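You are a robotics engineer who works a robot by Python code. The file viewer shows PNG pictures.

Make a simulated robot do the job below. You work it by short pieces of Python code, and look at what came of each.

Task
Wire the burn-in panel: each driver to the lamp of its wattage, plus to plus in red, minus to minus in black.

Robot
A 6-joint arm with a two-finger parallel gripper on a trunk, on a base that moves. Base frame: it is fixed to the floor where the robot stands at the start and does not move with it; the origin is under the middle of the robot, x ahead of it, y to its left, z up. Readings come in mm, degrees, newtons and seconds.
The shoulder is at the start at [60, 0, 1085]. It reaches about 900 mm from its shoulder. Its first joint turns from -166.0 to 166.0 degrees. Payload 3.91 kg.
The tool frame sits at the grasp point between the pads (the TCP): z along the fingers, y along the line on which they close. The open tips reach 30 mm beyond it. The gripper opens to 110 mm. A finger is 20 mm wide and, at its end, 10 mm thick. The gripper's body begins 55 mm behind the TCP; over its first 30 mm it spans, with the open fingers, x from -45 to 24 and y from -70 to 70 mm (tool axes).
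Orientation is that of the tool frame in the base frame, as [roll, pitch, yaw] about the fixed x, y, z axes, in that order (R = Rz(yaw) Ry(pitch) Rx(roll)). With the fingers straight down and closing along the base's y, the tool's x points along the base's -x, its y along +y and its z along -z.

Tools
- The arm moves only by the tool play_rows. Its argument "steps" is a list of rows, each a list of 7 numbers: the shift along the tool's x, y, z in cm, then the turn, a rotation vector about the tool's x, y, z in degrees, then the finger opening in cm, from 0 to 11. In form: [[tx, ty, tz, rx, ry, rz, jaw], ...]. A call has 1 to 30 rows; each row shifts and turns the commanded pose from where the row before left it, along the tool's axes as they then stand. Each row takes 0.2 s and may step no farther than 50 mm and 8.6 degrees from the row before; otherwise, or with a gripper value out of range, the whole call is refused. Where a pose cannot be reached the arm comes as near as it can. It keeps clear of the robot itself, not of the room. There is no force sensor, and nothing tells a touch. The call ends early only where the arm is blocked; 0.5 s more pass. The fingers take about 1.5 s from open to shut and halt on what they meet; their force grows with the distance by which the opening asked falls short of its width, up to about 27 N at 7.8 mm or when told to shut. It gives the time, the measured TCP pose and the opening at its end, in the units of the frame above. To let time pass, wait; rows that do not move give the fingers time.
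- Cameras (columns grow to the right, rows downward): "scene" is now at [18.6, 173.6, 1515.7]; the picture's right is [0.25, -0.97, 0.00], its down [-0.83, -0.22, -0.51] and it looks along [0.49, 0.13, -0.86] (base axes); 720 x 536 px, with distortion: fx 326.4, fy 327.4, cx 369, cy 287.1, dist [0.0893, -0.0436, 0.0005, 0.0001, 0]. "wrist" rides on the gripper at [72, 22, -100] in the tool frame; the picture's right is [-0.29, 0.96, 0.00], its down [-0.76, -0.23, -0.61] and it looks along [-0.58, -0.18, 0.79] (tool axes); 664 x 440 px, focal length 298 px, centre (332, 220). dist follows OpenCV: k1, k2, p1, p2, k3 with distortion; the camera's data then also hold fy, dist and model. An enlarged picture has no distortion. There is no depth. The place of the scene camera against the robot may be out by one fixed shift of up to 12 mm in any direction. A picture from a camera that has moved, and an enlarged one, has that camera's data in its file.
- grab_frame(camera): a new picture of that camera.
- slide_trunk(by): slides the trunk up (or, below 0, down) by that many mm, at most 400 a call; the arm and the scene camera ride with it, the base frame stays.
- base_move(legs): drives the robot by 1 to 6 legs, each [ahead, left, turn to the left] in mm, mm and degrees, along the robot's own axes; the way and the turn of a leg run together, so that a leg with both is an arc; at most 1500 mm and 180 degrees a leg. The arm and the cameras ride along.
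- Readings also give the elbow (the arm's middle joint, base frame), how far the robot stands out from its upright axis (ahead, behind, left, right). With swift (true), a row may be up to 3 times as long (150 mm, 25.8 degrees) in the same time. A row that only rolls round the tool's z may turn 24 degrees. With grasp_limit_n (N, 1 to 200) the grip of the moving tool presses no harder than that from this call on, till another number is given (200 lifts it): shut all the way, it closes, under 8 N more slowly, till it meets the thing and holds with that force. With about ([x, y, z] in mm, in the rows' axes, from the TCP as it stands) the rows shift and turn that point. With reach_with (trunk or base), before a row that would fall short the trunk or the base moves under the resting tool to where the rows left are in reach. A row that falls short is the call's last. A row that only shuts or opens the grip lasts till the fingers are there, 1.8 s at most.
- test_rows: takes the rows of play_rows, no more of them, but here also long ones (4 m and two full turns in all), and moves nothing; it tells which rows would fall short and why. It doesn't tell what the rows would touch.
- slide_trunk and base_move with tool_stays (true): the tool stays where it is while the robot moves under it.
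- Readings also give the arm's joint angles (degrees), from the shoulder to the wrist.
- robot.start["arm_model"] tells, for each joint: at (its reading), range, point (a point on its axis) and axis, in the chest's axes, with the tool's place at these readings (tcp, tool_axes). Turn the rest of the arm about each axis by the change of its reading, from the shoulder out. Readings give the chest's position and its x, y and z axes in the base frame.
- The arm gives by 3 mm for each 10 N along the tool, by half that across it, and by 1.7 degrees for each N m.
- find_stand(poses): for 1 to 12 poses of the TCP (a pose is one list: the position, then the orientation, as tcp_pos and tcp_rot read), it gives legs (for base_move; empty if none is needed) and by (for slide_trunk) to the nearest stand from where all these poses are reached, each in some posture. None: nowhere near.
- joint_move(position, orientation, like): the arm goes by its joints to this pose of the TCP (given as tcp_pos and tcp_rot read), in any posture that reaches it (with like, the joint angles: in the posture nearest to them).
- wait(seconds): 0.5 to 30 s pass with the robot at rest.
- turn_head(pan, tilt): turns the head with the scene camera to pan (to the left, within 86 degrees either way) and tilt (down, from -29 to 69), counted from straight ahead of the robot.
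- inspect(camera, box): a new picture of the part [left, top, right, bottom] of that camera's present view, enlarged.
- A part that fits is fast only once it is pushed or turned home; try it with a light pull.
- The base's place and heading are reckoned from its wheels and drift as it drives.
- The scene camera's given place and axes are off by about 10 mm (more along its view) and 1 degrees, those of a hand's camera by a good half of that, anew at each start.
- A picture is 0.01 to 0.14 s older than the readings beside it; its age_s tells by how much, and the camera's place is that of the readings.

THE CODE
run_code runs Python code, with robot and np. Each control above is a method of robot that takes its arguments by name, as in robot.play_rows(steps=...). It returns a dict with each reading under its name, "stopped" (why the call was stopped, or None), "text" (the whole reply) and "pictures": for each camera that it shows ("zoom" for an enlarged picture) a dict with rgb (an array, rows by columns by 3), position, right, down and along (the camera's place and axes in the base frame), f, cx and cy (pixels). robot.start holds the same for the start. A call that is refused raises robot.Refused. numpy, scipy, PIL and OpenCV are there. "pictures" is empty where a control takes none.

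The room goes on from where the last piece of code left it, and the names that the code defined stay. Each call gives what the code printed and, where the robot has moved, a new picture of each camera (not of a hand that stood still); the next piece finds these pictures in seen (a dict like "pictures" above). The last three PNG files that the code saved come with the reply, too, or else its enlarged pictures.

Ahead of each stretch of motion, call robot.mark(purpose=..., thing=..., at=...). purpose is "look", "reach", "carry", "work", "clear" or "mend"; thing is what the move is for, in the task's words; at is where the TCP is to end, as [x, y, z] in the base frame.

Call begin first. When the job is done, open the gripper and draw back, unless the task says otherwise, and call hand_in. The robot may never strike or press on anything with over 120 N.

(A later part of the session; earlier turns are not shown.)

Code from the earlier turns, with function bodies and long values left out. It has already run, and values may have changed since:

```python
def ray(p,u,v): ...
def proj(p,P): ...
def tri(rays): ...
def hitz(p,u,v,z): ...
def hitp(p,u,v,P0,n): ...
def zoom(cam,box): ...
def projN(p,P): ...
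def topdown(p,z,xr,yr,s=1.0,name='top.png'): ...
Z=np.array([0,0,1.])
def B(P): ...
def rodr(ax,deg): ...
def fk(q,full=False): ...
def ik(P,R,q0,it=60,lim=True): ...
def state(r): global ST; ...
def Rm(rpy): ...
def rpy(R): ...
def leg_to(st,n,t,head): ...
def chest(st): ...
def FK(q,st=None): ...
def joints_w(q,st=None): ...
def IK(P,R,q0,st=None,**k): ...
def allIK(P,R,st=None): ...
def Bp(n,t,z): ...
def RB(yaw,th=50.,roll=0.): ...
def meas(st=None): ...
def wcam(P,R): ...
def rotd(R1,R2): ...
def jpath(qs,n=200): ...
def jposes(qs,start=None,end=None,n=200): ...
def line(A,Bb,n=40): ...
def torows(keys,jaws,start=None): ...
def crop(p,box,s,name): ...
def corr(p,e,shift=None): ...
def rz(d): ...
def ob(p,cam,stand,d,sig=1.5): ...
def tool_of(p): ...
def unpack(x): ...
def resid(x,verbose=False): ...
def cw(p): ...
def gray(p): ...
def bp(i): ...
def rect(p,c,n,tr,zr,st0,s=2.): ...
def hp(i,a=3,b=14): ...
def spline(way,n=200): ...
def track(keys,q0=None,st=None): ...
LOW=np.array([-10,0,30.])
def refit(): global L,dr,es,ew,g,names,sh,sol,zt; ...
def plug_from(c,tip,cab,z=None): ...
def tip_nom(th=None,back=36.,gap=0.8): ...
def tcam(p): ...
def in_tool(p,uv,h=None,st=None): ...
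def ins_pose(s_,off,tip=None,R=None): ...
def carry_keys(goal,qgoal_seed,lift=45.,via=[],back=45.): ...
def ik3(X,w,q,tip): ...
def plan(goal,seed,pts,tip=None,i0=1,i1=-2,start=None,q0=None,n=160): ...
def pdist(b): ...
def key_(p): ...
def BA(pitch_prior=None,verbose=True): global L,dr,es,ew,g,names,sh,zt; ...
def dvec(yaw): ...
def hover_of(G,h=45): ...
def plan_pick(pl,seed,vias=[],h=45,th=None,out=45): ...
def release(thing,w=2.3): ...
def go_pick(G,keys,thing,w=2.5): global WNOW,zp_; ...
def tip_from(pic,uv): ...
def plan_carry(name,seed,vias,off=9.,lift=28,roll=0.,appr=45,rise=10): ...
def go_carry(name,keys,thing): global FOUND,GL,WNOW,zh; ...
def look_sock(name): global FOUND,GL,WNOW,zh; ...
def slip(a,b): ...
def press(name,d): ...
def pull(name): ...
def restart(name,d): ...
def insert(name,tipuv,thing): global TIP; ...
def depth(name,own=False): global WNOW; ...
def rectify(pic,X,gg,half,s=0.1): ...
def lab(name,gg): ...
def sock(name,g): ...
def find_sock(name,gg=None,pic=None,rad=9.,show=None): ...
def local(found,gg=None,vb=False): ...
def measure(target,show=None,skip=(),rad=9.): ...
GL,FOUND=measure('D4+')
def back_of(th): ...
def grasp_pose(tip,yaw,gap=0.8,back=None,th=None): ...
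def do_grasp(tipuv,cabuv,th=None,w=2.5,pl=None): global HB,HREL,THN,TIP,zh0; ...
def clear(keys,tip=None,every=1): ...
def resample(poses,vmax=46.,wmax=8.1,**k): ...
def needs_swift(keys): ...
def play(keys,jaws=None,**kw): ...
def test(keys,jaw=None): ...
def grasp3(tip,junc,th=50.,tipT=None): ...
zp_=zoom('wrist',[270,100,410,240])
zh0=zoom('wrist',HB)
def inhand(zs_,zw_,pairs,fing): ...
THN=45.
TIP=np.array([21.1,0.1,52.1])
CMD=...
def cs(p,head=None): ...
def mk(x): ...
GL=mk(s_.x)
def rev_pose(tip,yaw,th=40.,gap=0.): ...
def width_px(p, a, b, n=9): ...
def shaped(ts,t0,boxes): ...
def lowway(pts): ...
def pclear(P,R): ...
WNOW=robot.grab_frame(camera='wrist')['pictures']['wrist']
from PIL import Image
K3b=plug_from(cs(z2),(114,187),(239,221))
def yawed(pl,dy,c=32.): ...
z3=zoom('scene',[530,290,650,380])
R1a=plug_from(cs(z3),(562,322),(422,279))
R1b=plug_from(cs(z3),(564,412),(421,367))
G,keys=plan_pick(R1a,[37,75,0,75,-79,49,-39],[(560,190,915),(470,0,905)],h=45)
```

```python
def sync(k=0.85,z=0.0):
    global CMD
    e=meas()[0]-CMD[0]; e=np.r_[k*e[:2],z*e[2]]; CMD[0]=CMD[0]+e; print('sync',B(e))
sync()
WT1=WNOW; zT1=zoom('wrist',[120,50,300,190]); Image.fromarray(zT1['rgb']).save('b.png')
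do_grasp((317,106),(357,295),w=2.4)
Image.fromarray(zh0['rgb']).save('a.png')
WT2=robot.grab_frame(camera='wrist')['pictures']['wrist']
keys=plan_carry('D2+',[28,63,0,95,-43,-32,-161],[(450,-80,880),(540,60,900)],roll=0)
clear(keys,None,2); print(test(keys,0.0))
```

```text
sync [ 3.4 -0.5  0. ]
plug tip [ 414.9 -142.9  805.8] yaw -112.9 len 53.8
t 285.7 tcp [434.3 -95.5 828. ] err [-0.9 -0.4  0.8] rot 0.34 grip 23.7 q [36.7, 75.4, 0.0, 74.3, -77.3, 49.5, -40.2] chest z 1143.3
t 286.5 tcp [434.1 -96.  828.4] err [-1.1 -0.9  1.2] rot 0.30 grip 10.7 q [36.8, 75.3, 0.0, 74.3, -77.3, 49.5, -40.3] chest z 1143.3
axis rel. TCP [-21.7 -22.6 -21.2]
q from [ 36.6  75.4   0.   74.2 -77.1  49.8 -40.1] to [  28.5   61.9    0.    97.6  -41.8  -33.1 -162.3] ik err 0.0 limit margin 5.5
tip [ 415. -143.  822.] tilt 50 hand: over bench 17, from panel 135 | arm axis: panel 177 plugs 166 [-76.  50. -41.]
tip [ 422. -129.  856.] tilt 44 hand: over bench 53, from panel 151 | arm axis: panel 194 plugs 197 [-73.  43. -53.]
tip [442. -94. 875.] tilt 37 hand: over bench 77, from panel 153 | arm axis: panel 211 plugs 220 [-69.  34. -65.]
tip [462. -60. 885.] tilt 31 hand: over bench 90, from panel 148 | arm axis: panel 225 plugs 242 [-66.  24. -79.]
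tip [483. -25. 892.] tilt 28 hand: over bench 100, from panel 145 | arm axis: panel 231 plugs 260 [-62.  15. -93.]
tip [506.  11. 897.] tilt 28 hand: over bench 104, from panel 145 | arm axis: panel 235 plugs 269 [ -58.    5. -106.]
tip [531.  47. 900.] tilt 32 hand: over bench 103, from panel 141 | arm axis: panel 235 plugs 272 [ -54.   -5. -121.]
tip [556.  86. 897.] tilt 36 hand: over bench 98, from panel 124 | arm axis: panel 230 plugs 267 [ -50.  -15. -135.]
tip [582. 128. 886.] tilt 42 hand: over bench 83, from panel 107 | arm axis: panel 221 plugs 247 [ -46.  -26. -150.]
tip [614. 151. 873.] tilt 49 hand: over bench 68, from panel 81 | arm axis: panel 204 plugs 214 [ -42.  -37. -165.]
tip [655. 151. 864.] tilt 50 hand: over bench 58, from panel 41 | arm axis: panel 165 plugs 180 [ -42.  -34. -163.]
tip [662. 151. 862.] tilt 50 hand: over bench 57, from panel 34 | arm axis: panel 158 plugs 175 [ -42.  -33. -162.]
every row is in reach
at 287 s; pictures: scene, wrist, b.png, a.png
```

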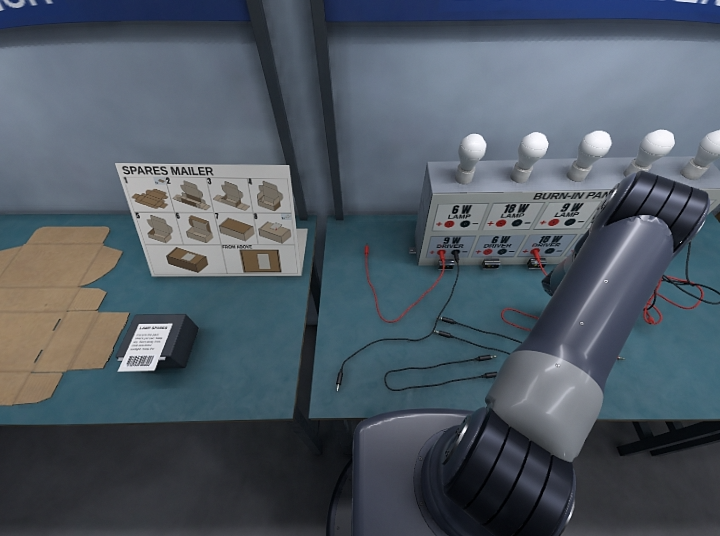

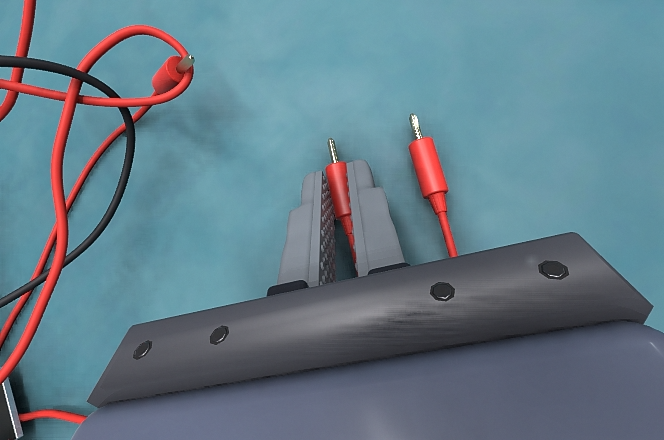

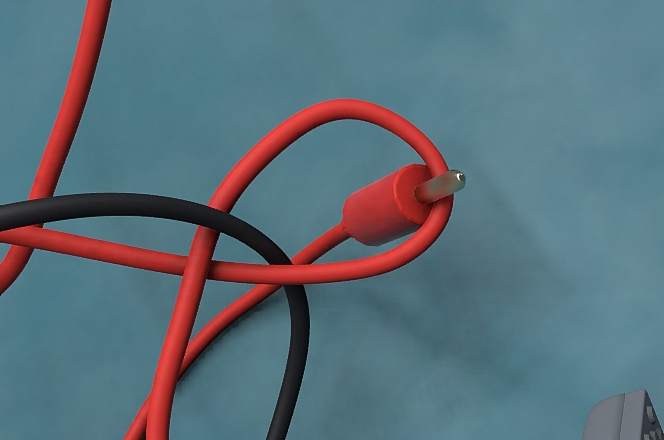

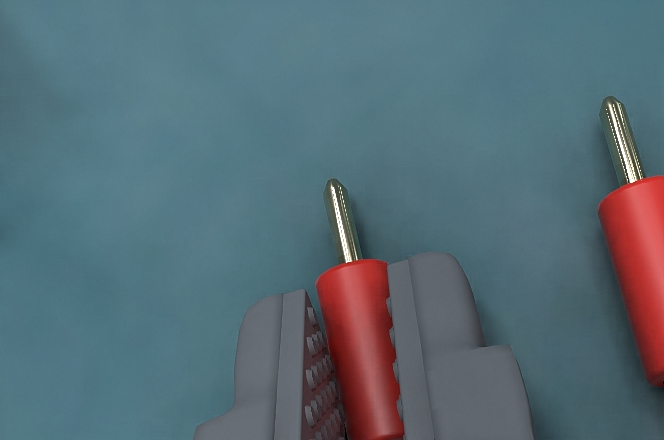

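```python
zT2=zoom('wrist',[100,10,250,130])
go_carry('D2+',keys,'red lead to the 6 W driver plus'); print(FOUND.keys())
```

```text
t 291.5 tcp [608.5 152.7 884.3] err [-0.9  1.1  0.1] rot 0.31 grip 10.7 q [28.5, 61.9, 0.0, 97.7, -42.0, -33.1, -162.3] chest z 1143.3
{'D1m': [0.7, -0.0], 'D1b': [-0.6, 0.2], 'D2+': [0.6, -0.4], 'D2-': [-0.9, 0.1], 'D2p': [0.4, 0.0], 'D2m': [-0.5, 0.3], 'D2a': [-0.6, 0.2], 'D2b': [0.1, 0.0], 'D3p': [1.3, -0.2], 'D3a': [-0.0, 0.0]}
fit px 1.5 [671.    0.3  -0.1 860.8]
expected tip px [330.8 169.7] socket px [328.4 109.7]
dict_keys(['D1m', 'D1b', 'D2+', 'D2-', 'D2p', 'D2m', 'D2a', 'D2b', 'D3p', 'D3a'])
at 291 s; pictures: scene, wrist, a.png
```

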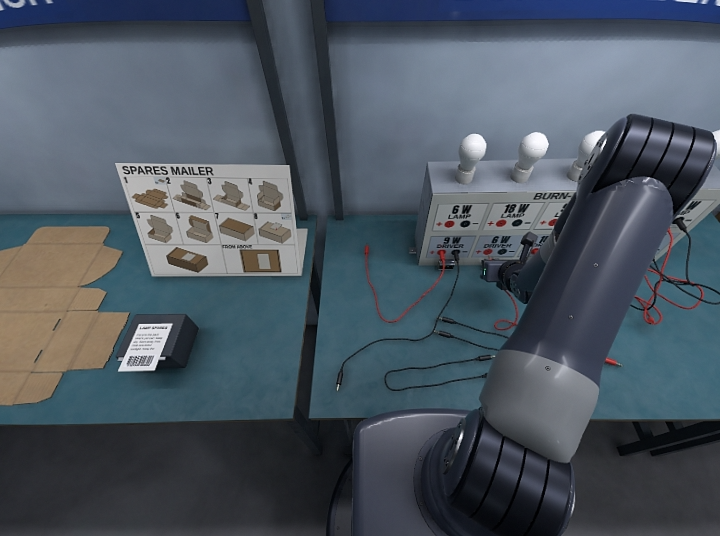

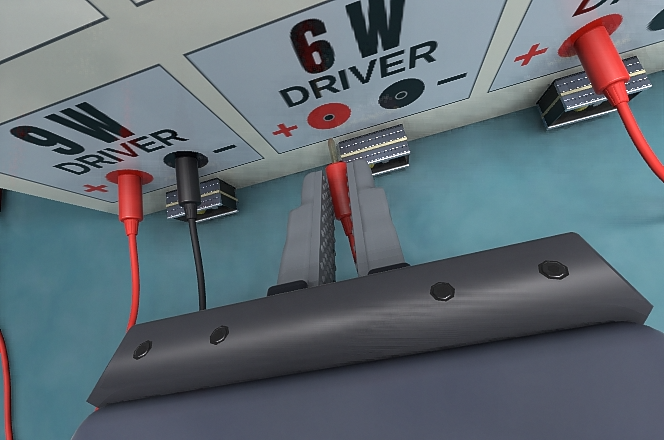

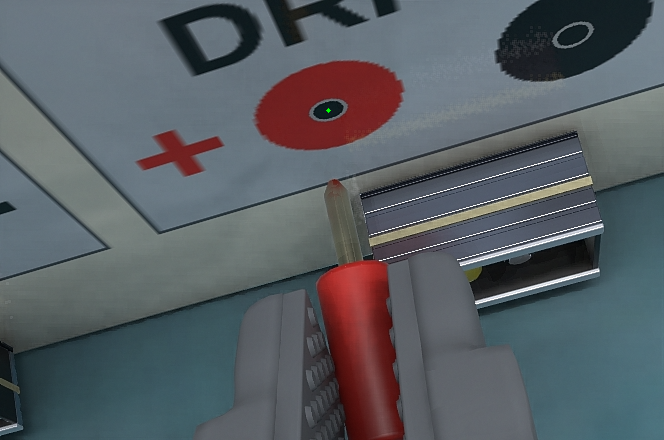

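```python
insert('D2+',(333,180),'red lead in the 6 W driver plus')
```

```text
TIP [15.8 -0.  52.8] err [-12.8   1.7   0.7]
t 292.1 tcp [618.  151.2 884. ] err [-1.2  1.3  0.5] rot 0.21 grip 10.7 q [28.1, 62.4, 0.0, 95.8, -43.0, -31.8, -160.6] chest z 1143.3
near [-2.9 -0.3  0.7] 10
t 293.0 tcp [626.  150.4 884.1] err [-0.7  0.2  1.2] rot 0.25 grip 10.7 q [27.7, 62.7, 0.0, 94.5, -43.5, -31.2, -159.5] chest z 1143.4
started [ 4.1 -0.   0.5] 9 slip (0, 0, 1.0)
t 294.1 tcp [639.3 151.  884.2] err [-6.3  0.9  1.3] rot 0.81 grip 10.7 q [26.6, 63.2, 0.0, 91.9, -45.1, -28.6, -156.7] chest z 1143.2
pressed [17.4 -0.1  0.4] 9 slip (0, 0, 1.0)
t 294.8 tcp [638.8 151.  883.8] err [1.6 0.8 0.9] rot 0.23 grip 10.7 q [27.0, 63.4, 0.0, 92.5, -43.7, -30.3, -158.4] chest z 1144.6
pulled [17.3 -0.1  0.6] 9 slip (0, 0, 1.0)
HOLDS
at 295 s; pictures: scene, wrist, a.png, b.png
```

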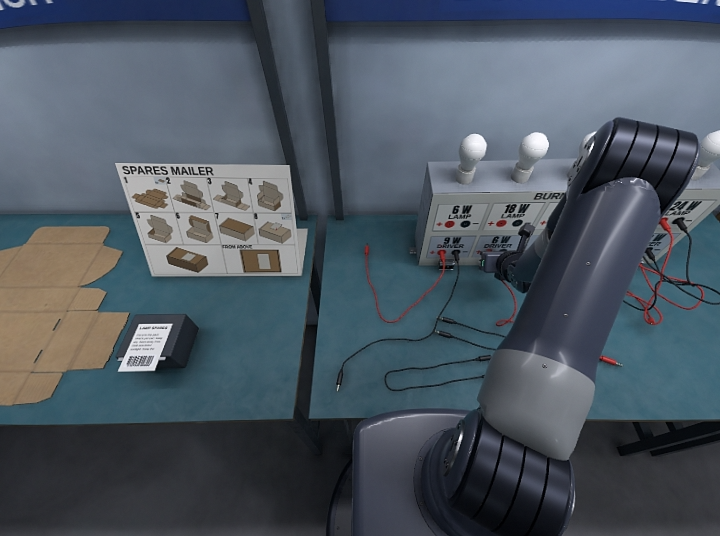

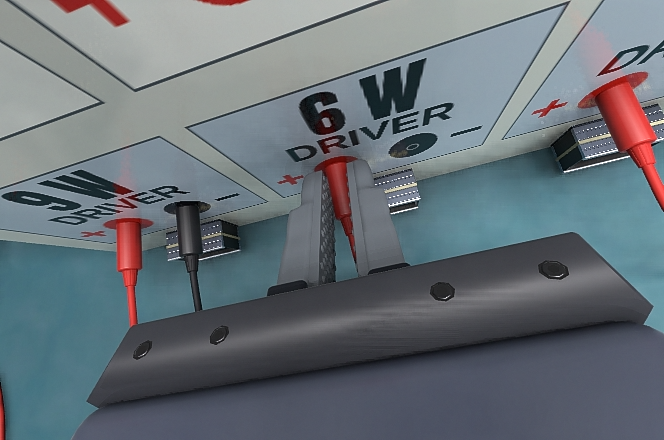

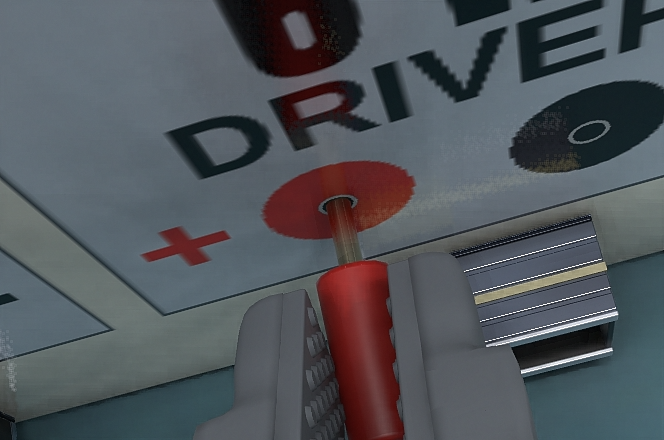

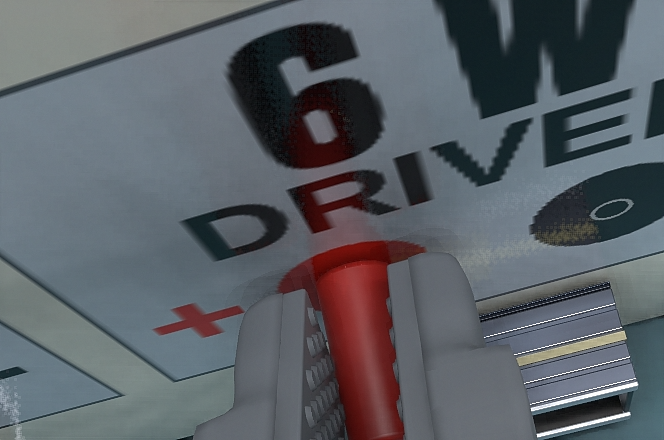

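```python
z3=zoom('scene',[580,340,640,385]); Image.fromarray(z3['rgb']).save('a.png')
```

```text
at 295 s; pictures: a.png
```

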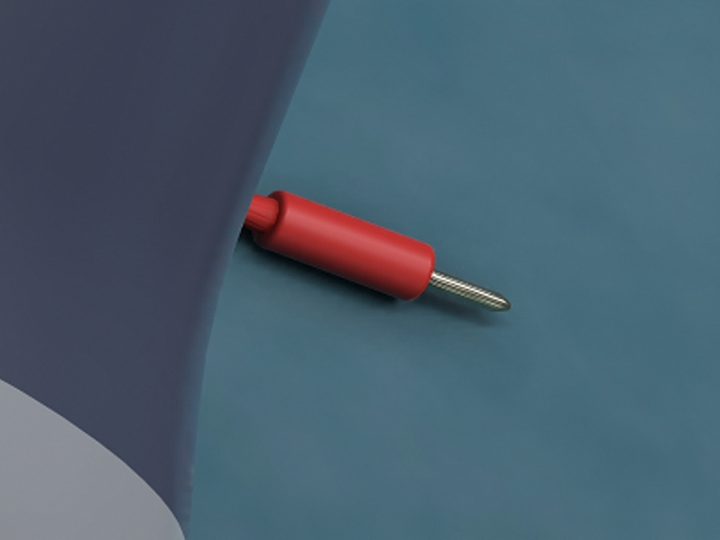

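```python
R1b=plug_from(cs(z3),(511,307),(218,198))
G,keys=plan_pick(R1b,[38,73,0,84,-84,48,-35],[(550,105,912),(450,-20,900)],h=45)
clear(keys,LOW,2); print(test(keys,2.3))
```

```text
plug tip [ 358.2 -115.4  805.8] yaw -115.6 len 55.2
q from [  27.    63.4    0.    92.6  -43.6  -30.1 -158.6] to [ 36.9  64.7   0.   89.6 -79.3  49.8 -33.6] ik err 0.0 limit margin 12.6
tip [641. 150. 868.] tilt 50 hand: over bench 68, from panel 19 | arm axis: panel 143 plugs 149 [ -44.  -31. -159.]
tip [599. 144. 896.] tilt 46 hand: over bench 94, from panel 57 | arm axis: panel 176 plugs 197 [ -47.  -26. -150.]
tip [565. 119. 910.] tilt 39 hand: over bench 107, from panel 85 | arm axis: panel 195 plugs 229 [ -51.  -16. -135.]
tip [536.  91. 912.] tilt 33 hand: over bench 108, from panel 109 | arm axis: panel 207 plugs 246 [ -55.   -6. -120.]
tip [511.  60. 910.] tilt 30 hand: over bench 107, from panel 123 | arm axis: panel 214 plugs 255 [ -59.    4. -106.]
tip [489.  27. 907.] tilt 29 hand: over bench 106, from panel 130 | arm axis: panel 218 plugs 259 [-63.  13. -92.]
tip [465.  -4. 903.] tilt 31 hand: over bench 102, from panel 142 | arm axis: panel 222 plugs 254 [-66.  23. -78.]
tip [437. -31. 898.] tilt 36 hand: over bench 96, from panel 162 | arm axis: panel 225 plugs 249 [-70.  32. -63.]
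tip [401. -55. 889.] tilt 42 hand: over bench 88, from panel 183 | arm axis: panel 226 plugs 246 [-74.  41. -50.]
tip [379. -71. 875.] tilt 50 hand: over bench 74, from panel 179 | arm axis: panel 220 plugs 233 [-77.  50. -37.]
tip [377. -76. 852.] tilt 50 hand: over bench 52, from panel 180 | arm axis: panel 221 plugs 223 [-79.  50. -34.]
every row is in reach
at 295 s; pictures: scene, wrist
```

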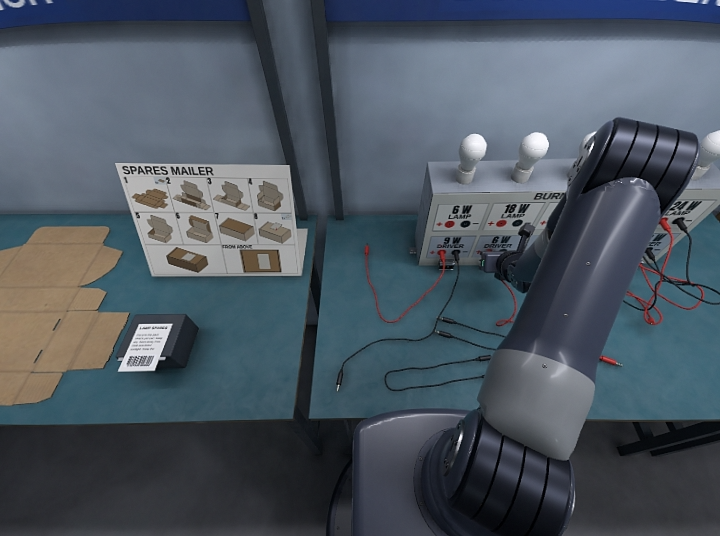

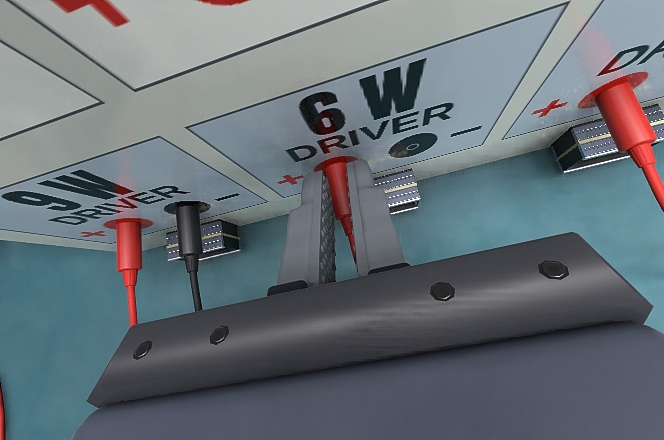

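```python
release('red lead in the 6 W driver plus')
G,keys=plan_pick(R1b,[38,73,0,84,-84,48,-35],[(550,105,912),(450,-20,900)],h=45)
go_pick(G,keys,'free end of the 6 W red lead',w=2.4)
Image.fromarray(zp_['rgb']).save('a.png')
```

```text
t 295.7 tcp [638.7 150.6 883.4] err [0.  0.4 0.5] rot 0.27 grip 22.7 q [27.0, 63.5, 0.0, 92.4, -43.8, -30.3, -158.4] chest z 1143.6
q from [  26.7   63.3    0.    92.5  -43.4  -29.9 -158.5] to [ 36.8  64.6   0.   89.9 -79.2  49.9 -33.5] ik err 0.0 limit margin 12.7
t 300.3 tcp [382.5 -62.5 879.1] err [-1.7 -1.5  0.2] rot 0.44 grip 24.0 q [37.1, 64.6, 0.0, 89.8, -79.6, 49.5, -33.8] chest z 1143.6
at 300 s; pictures: scene, wrist, a.png
```

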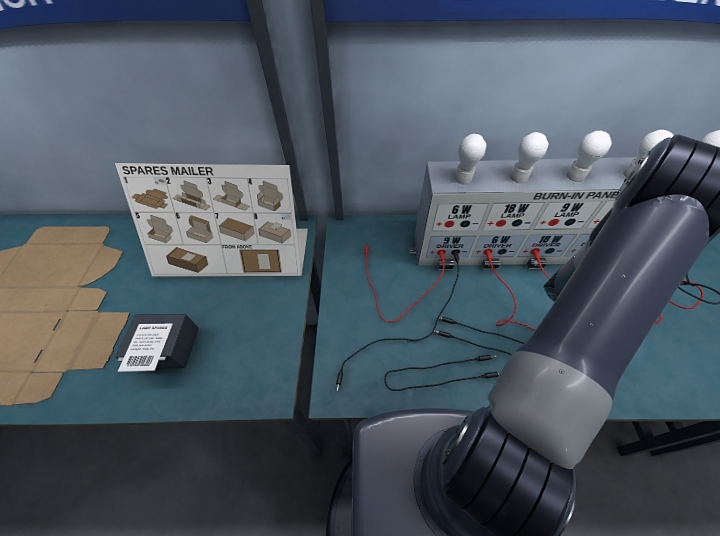

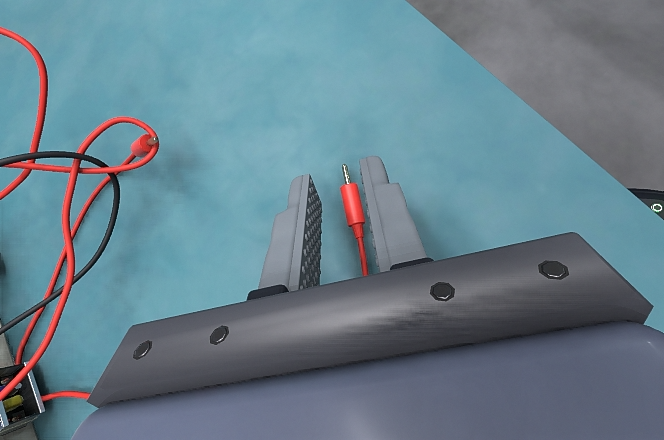

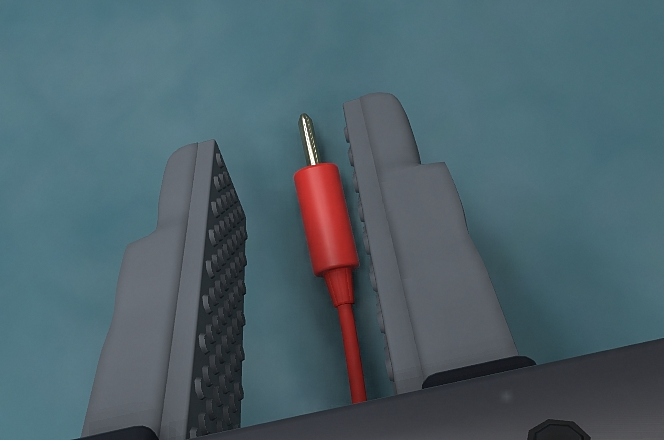

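```python
sync(0.6); WT3=WNOW
do_grasp((303,113),(344,304),w=2.4)
Image.fromarray(zh0['rgb']).save('a.png')
keys=plan_carry('L1+',[2,44,0,108,-152,28,-42],[(400,-50,900),(480,90,965),(560,235,980)],roll=-20,rise=3)
clear(keys,None,2); print(test(keys,0.0))
```

```text
sync [-1.  -0.9  0. ]
plug tip [ 361.1 -113.2  805.8] yaw -115.7 len 53.9
t 301.7 tcp [385.1 -66.2 828.6] err [1.4 0.2 1.4] rot 0.25 grip 24.0 q [37.4, 72.6, 0.0, 85.0, -82.4, 49.3, -29.6] chest z 1143.6
t 302.4 tcp [384.1 -66.9 827.3] err [ 0.4 -0.5  0.1] rot 0.25 grip 11.2 q [37.4, 72.7, 0.0, 85.0, -82.4, 49.3, -29.6] chest z 1143.6
axis rel. TCP [-20.6 -20.3 -21.2]
q from [ 37.3  72.5   0.   85.4 -82.4  49.2 -29.2] to [   1.    43.1    0.   110.6 -153.7   28.2  -39.7] ik err 0.0 limit margin 6.5
tip [ 361. -114.  823.] tilt 50 hand: over bench 17, from panel 181 | arm axis: panel 221 plugs 209 [-81.  49. -31.]
tip [375. -92. 871.] tilt 51 hand: over bench 62, from panel 192 | arm axis: panel 236 plugs 236 [-88.  48. -32.]
tip [401. -48. 901.] tilt 51 hand: over bench 91, from panel 193 | arm axis: panel 251 plugs 257 [-96.  46. -32.]
tip [426.  -5. 928.] tilt 51 hand: over bench 118, from panel 186 | arm axis: panel 264 plugs 273 [-105.   44.  -33.]
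tip [453.  42. 951.] tilt 51 hand: over bench 140, from panel 182 | arm axis: panel 269 plugs 293 [-113.   42.  -33.]
tip [481.  92. 965.] tilt 51 hand: over bench 153, from panel 179 | arm axis: panel 271 plugs 303 [-122.   41.  -34.]
tip [508. 146. 973.] tilt 51 hand: over bench 161, from panel 167 | arm axis: panel 270 plugs 307 [-131.   39.  -34.]
tip [537. 202. 979.] tilt 51 hand: over bench 166, from panel 147 | arm axis: panel 261 plugs 305 [-140.   37.  -35.]
tip [578. 257. 979.] tilt 52 hand: over bench 165, from panel 114 | arm axis: panel 235 plugs 286 [-150.   34.  -35.]
tip [638. 282. 973.] tilt 53 hand: over bench 158, from panel 58 | arm axis: panel 182 plugs 249 [-156.   31.  -37.]
tip [662. 282. 972.] tilt 53 hand: over bench 156, from panel 34 | arm axis: panel 157 plugs 235 [-154.   28.  -40.]
every row is in reach
at 302 s; pictures: scene, wrist, a.png
```

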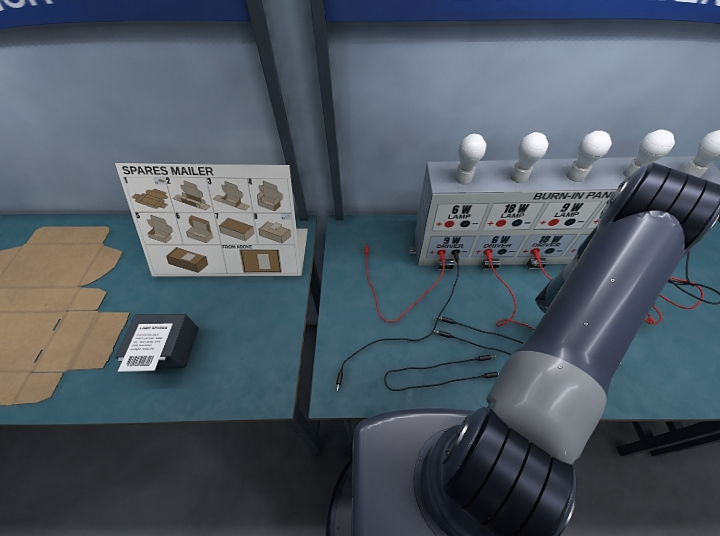

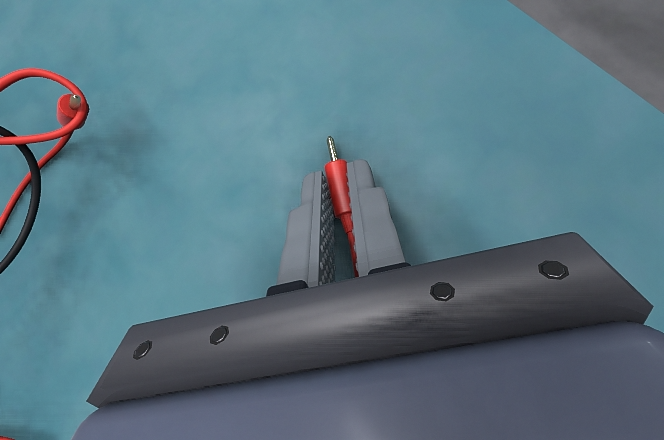

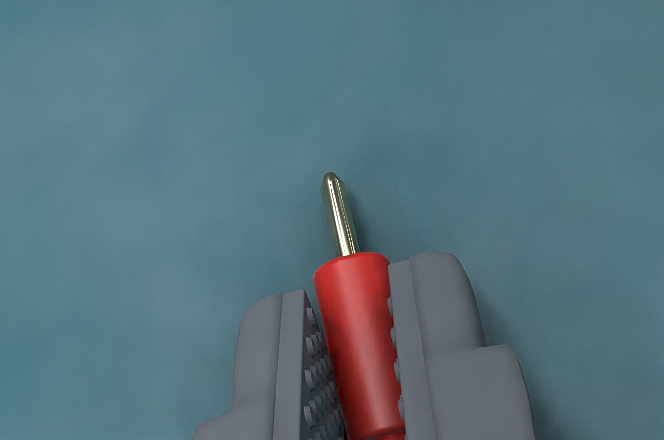

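```python
WT4=robot.grab_frame(camera='wrist')['pictures']['wrist']
go_carry('L1+',keys,'red lead to the 6 W lamp plus'); print(FOUND.keys())
```

```text
t 307.1 tcp [608.3 290.5 991.2] err [-1.5  1.7 -0. ] rot 0.53 grip 11.2 q [1.2, 43.1, 0.0, 110.8, -154.9, 28.2, -39.0] chest z 1143.6
{'L1+': [-0.6, -0.4], 'L1-': [0.3, 0.4], 'L1p': [-0.2, -0.2], 'L1m': [2.4, -0.2], 'L1a': [-0.5, 0.2], 'L1b': [1.2, 0.2], 'L2+': [-0.5, 0.2], 'L2-': [-0.9, 0.1], 'L2p': [2.5, -0.2], 'L2a': [2.1, -0.2]}
fit px 3.0 [670.5   0.7  -0.  859.7]
expected tip px [329.2 166.3] socket px [333.9 104.9]
dict_keys(['L1+', 'L1-', 'L1p', 'L1m', 'L1a', 'L1b', 'L2+', 'L2-', 'L2p', 'L2a'])
at 307 s; pictures: scene, wrist, a.png
```

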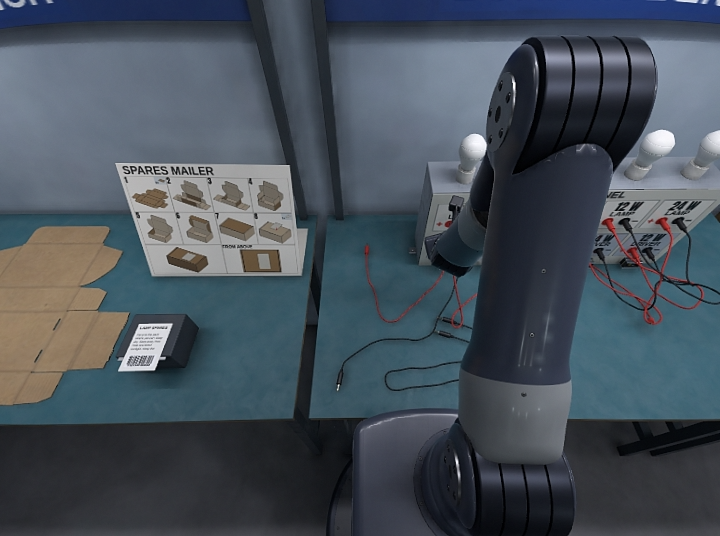

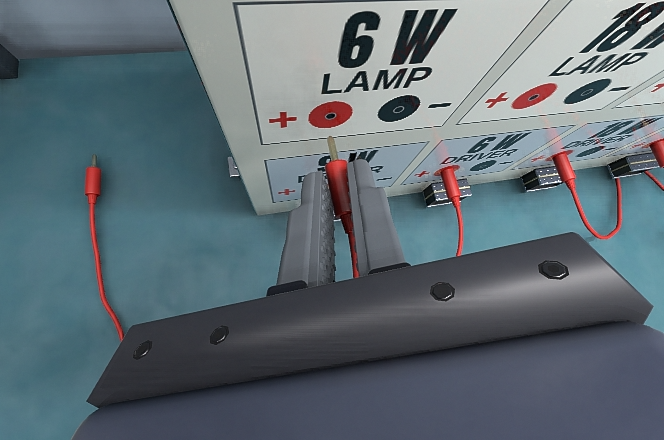

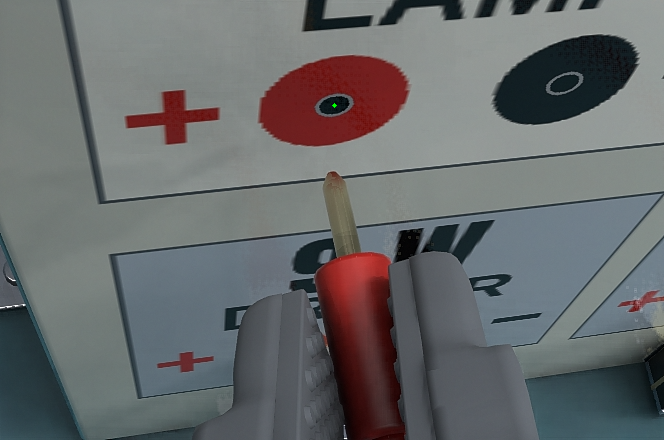

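```python
insert('L1+',(332,172),'red lead in the 6 W lamp plus')
```

```text
TIP [17.2  0.2 52.7] err [-11.9   2.6  -0.3]
t 307.8 tcp [618.  289.3 992.8] err [-0.6  3.1  1.3] rot 0.49 grip 11.2 q [1.6, 43.5, 0.0, 109.2, -154.4, 27.0, -39.9] chest z 1144.8
near [-3.1 -0.4  0.7] 10
t 308.7 tcp [624.7 288.6 992. ] err [-1.5  2.1  1. ] rot 0.28 grip 11.2 q [1.5, 44.2, 0.0, 107.7, -153.4, 26.3, -40.9] chest z 1144.8
started [ 4.6 -0.2  0.1] 9 slip (0, 0, 0.99)
t 309.7 tcp [638.4 287.5 992.1] err [-6.8  1.   1.1] rot 0.36 grip 11.2 q [1.3, 45.2, 0.0, 104.8, -150.4, 24.4, -43.8] chest z 1144.6
pressed [17.4 -0.2  0.2] 9 slip (0, 0, 0.99)
t 310.4 tcp [638.1 287.4 991.7] err [1.9 0.9 0.7] rot 0.34 grip 11.2 q [1.4, 45.1, 0.0, 105.4, -152.0, 25.4, -42.3] chest z 1144.2
pulled [17.2 -0.1  0.5] 9 slip (0, 0, 0.99)
HOLDS
at 310 s; pictures: scene, wrist, a.png, b.png
```

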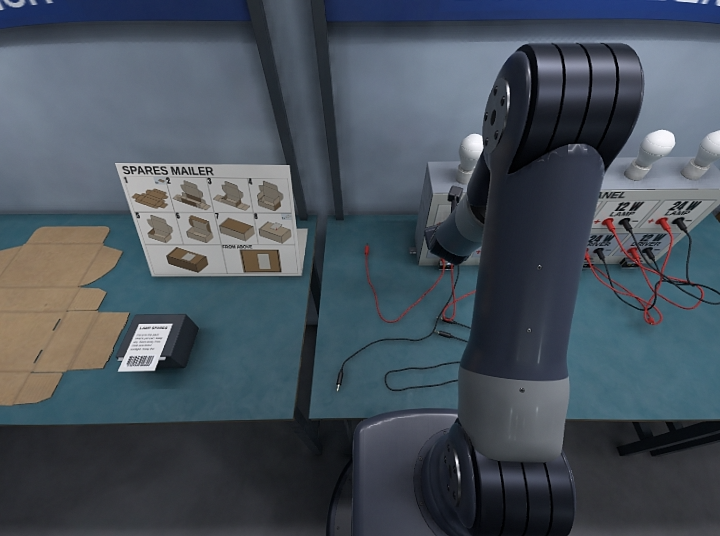

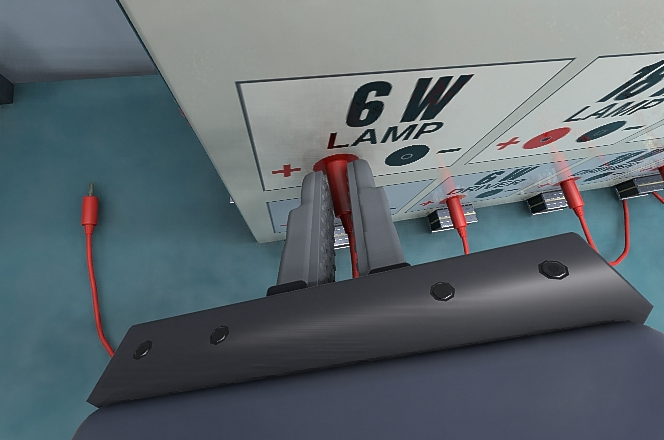

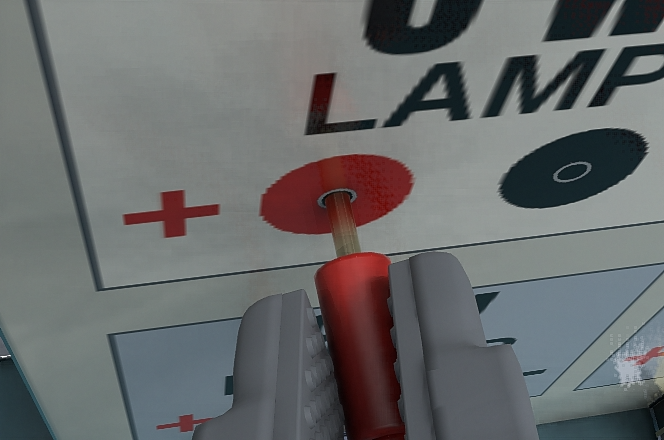

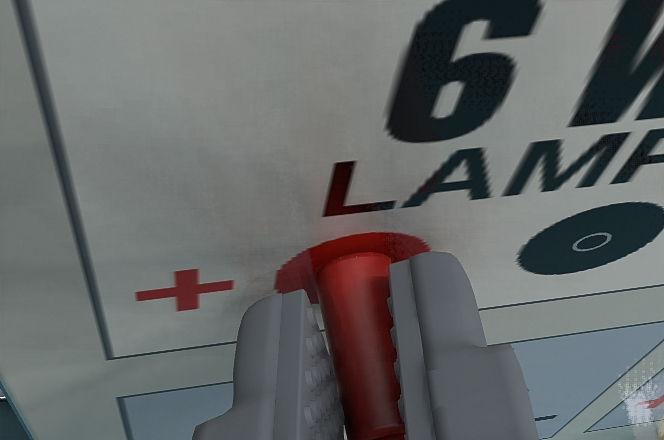

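```python
z2=zoom('scene',[400,280,490,348]); Image.fromarray(np.clip(z2['rgb']*1.2,0,255).astype('uint8')).save('a.png')
```

```text
at 310 s; pictures: a.png
```

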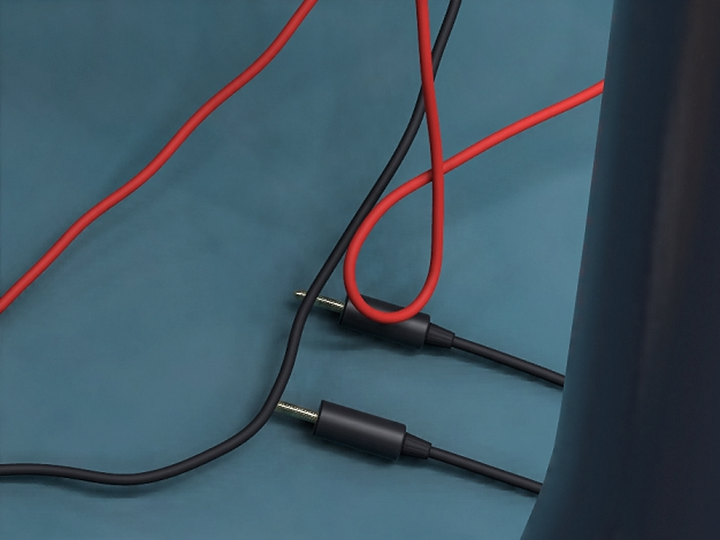

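```python
print(proj(cs(z2),K3b[0]),proj(cs(z2),K3b[0]-55*dvec(K3b[1])),B(cs(z2)['position']))
for z_ in (815,830,845): print(z_,B(hitz(cs(z2),390,320,z_)))
G,keys=plan_pick(K3b,[38,70,0,101,-116,-54,-169],[(540,280,1010),(450,270,965)],h=45)
clear(keys,LOW,2); print(test(keys,2.3))
```

```text
[265.4 404.5] [431.9 449.7] [  62.7  493.7 1581.4]
815 [476.7 280.4 815. ]
830 [468.6 284.5 830. ]
845 [460.5 288.7 845. ]
q from [   1.4   45.     0.   105.7 -151.7   25.4  -42.3] to [  38.8   61.5    0.   104.5 -120.3  -56.1 -164.3] ik err 0.0 limit margin 7.7
tip [640. 283. 978.] tilt 53 hand: over bench 169, from panel 20 | arm axis: panel 144 plugs 149 [-150.   25.  -44.]
tip [ 594.  286. 1001.] tilt 48 hand: over bench 190, from panel 62 | arm axis: panel 182 plugs 197 [-146.   18.  -55.]
tip [ 546.  281. 1010.] tilt 39 hand: over bench 199, from panel 103 | arm axis: panel 215 plugs 235 [-142.    3.  -75.]
tip [495. 275. 999.] tilt 30 hand: over bench 190, from panel 149 | arm axis: panel 247 plugs 259 [-137.  -12.  -97.]
tip [453. 270. 971.] tilt 24 hand: over bench 166, from panel 178 | arm axis: panel 269 plugs 266 [-132.  -27. -118.]
tip [442. 271. 935.] tilt 31 hand: over bench 134, from panel 178 | arm axis: panel 267 plugs 252 [-128.  -40. -137.]
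tip [436. 276. 891.] tilt 44 hand: over bench 90, from panel 181 | arm axis: panel 269 plugs 246 [-124.  -53. -155.]
tip [436. 280. 860.] tilt 50 hand: over bench 60, from panel 183 | arm axis: panel 271 plugs 248 [-121.  -57. -163.]
tip [437. 282. 852.] tilt 50 hand: over bench 52, from panel 183 | arm axis: panel 270 plugs 245 [-120.  -56. -164.]
every row is in reach
at 310 s; pictures: scene, wrist
```

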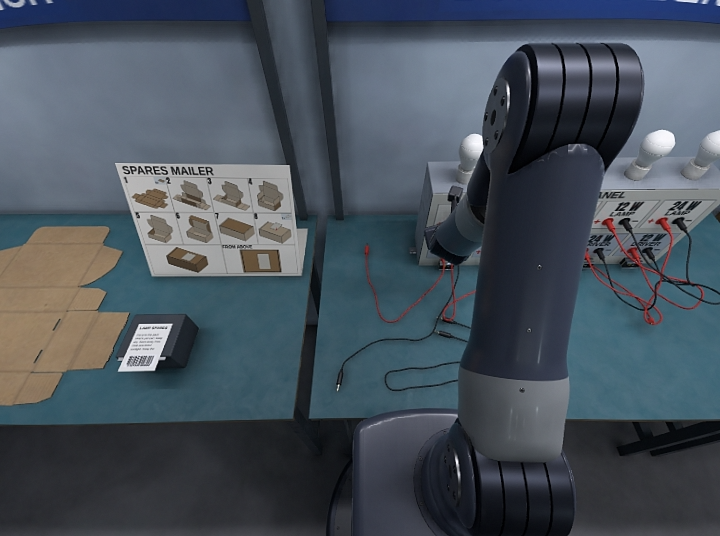

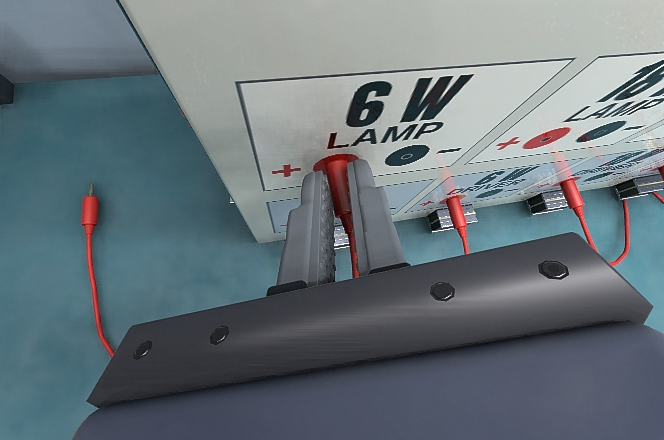

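```python
release('red lead in the 6 W lamp plus')
G,keys=plan_pick(yawed(K3b,-1.5),[38,70,0,101,-116,-54,-167],[(540,280,1010),(450,270,965)],h=45)
go_pick(G,keys,'black lead for the 6 W driver',w=2.3)
Image.fromarray(zp_['rgb']).save('a.png')
```

```text
t 311.9 tcp [636.7 286.8 991.7] err [-0.9  0.3  0.7] rot 0.48 grip 22.9 q [1.5, 45.2, 0.0, 105.5, -152.3, 25.5, -42.1] chest z 1143.9
q from [   1.5   45.2    0.   105.2 -151.6   25.   -42.6] to [  39.    61.4    0.   105.1 -118.9  -55.6 -164.6] ik err 0.0 limit margin 7.4
t 315.5 tcp [429.5 264.1 880.2] err [-1.8 -2.4  1.3] rot 0.41 grip 22.9 q [39.4, 61.3, 0.0, 105.1, -119.2, -55.8, -164.8] chest z 1144.4
at 315 s; pictures: scene, wrist, a.png
```

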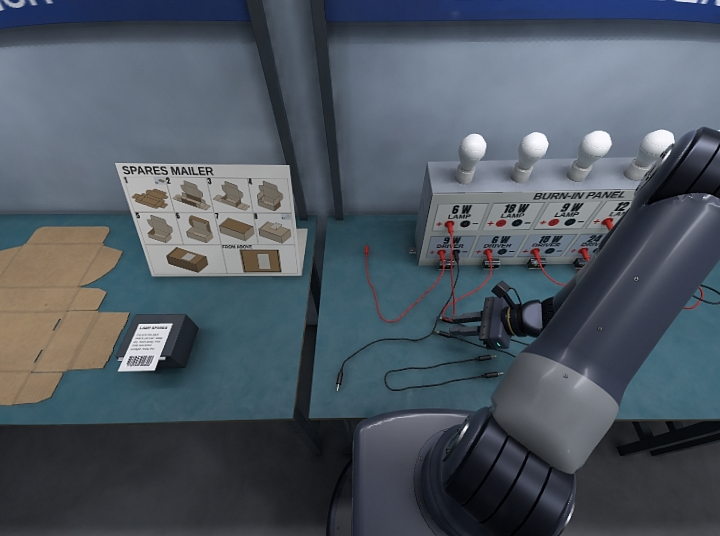

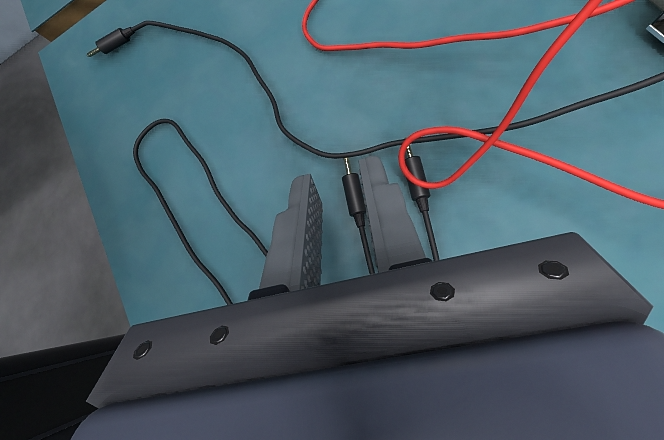

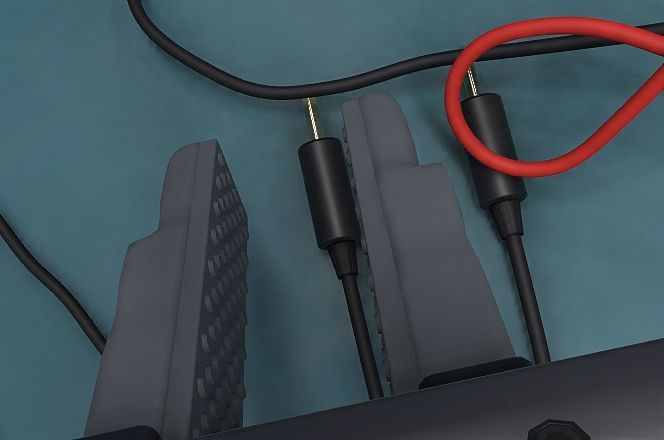

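```python
sync(0.8); WK=WNOW; zK=zp_
pl=yawed(plug_from(cw(zp_),(307,89),(348,276)),-1.0)
do_grasp(None,None,w=2.3,pl=pl)
Image.fromarray(zh0['rgb']).save('a.png')
def plan_carry2(name,seed,pre,vias,off=9.,roll=0.,appr=45,rise=10):
    """pre: tip waypoints (along d, up) relative to the present tip, kept at constant orientation"""
    goal=ins_pose(sock(name,GL),off,R=RB(GL[2],THN,roll)); s_=B(sock(name,GL))
    t0=CMD[0]+CMD[1]@TIP; d=CMD[1][:,2].copy(); d[2]=0; d/=np.linalg.norm(d)
    poses,qs=plan(goal,seed,[B(t0+a*d+h*Z) for a,h in pre]+list(vias)+[s_+[-off-appr,0,rise]],i0=len(pre))
    return resample(poses,vmax=38,wmax=7.2)
keys=plan_carry2('D2-',[33,64,0,91,-53,-31,-154],[(-14,4),(-28,30)],[(455,235,880),(530,135,900)])
clear(keys,None,2); print(test(keys,0.0))
```

```text
sync [-1.5 -1.9  0. ]
plug tip [453.1 324.1 805.8] yaw 70.1 len 54.3
t 316.9 tcp [435.4 275.8 827.1] err [ 0.4  0.6 -0.1] rot 0.22 grip 22.9 q [37.6, 70.0, 0.0, 102.0, -112.7, -52.8, -170.6] chest z 1144.4
t 317.4 tcp [434.9 275.7 826.7] err [-0.1  0.6 -0.5] rot 0.25 grip 11.1 q [37.6, 70.1, 0.0, 102.0, -112.8, -52.8, -170.6] chest z 1144.4
axis rel. TCP [-20.  -22.1 -21.2]
q from [  37.8   70.2    0.   102.  -112.7  -52.6 -170.6] to [  33.5   63.6    0.    93.2  -51.5  -32.6 -156.3] ik err 0.0 limit margin 1.4
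tip [448. 310. 811.] tilt 50 hand: over bench 5, from panel 187 | arm axis: panel 277 plugs 236 [-116.  -53. -170.]
tip [445. 287. 848.] tilt 50 hand: over bench 42, from panel 202 | arm axis: panel 295 plugs 263 [-115.  -54. -166.]
tip [450. 257. 870.] tilt 49 hand: over bench 64, from panel 218 | arm axis: panel 317 plugs 292 [-107.  -52. -166.]
tip [460. 220. 884.] tilt 49 hand: over bench 79, from panel 215 | arm axis: panel 328 plugs 310 [ -98.  -49. -165.]
tip [491. 170. 896.] tilt 48 hand: over bench 90, from panel 193 | arm axis: panel 315 plugs 305 [ -85.  -46. -164.]
tip [548. 127. 897.] tilt 49 hand: over bench 90, from panel 143 | arm axis: panel 269 plugs 266 [ -68.  -41. -162.]
tip [613. 111. 871.] tilt 50 hand: over bench 64, from panel 83 | arm axis: panel 206 plugs 198 [ -52.  -37. -161.]
tip [655. 111. 861.] tilt 50 hand: over bench 55, from panel 41 | arm axis: panel 165 plugs 161 [ -51.  -33. -157.]
tip [662. 111. 860.] tilt 50 hand: over bench 54, from panel 35 | arm axis: panel 158 plugs 155 [ -51.  -33. -156.]
every row is in reach
at 317 s; pictures: scene, wrist, a.png
```

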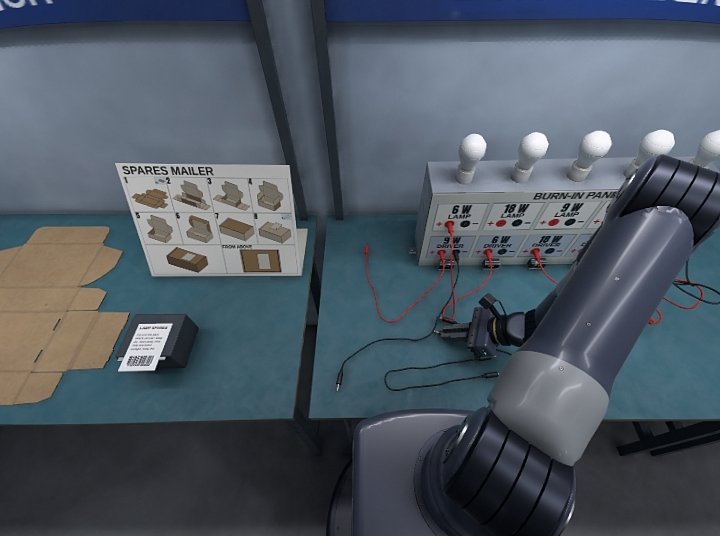

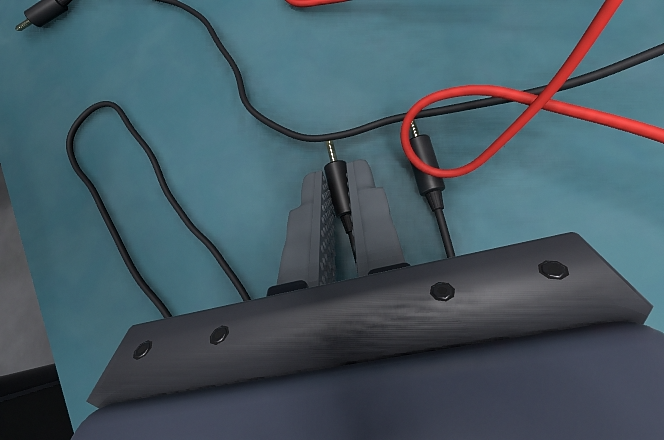

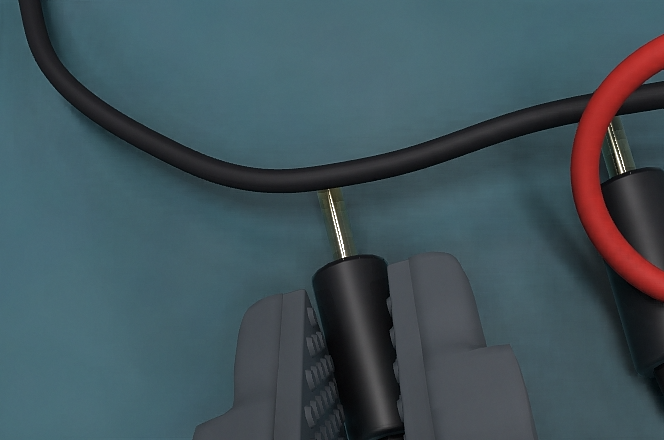

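```python
WK2=robot.grab_frame(camera='wrist')['pictures']['wrist']
go_carry('D2-',keys,'black lead to the 6 W driver minus'); print(FOUND.keys())
```

```text
t 321.1 tcp [610.8 113.5 881.6] err [1.8 2.3 0.8] rot 0.48 grip 10.3 q [33.2, 63.3, 0.0, 93.4, -51.5, -32.3, -156.5] chest z 1144.4
{'D1m': [0.1, 0.1], 'D1b': [-0.3, 0.3], 'D2-': [0.2, -0.3], 'D2p': [-0.2, 0.2], 'D2m': [-0.1, 0.2], 'D2a': [-0.9, 0.2], 'D2b': [0.2, 0.2], 'D3-': [-0.5, 0.1], 'D3p': [2.1, -0.6], 'D3a': [0.7, -0.1]}
fit px 2.5 [670.7   1.8  -0.2 861.4]
expected tip px [329.8 167.5] socket px [333.5 109.8]
dict_keys(['D1m', 'D1b', 'D2-', 'D2p', 'D2m', 'D2a', 'D2b', 'D3-', 'D3p', 'D3a'])
at 321 s; pictures: scene, wrist, a.png
```

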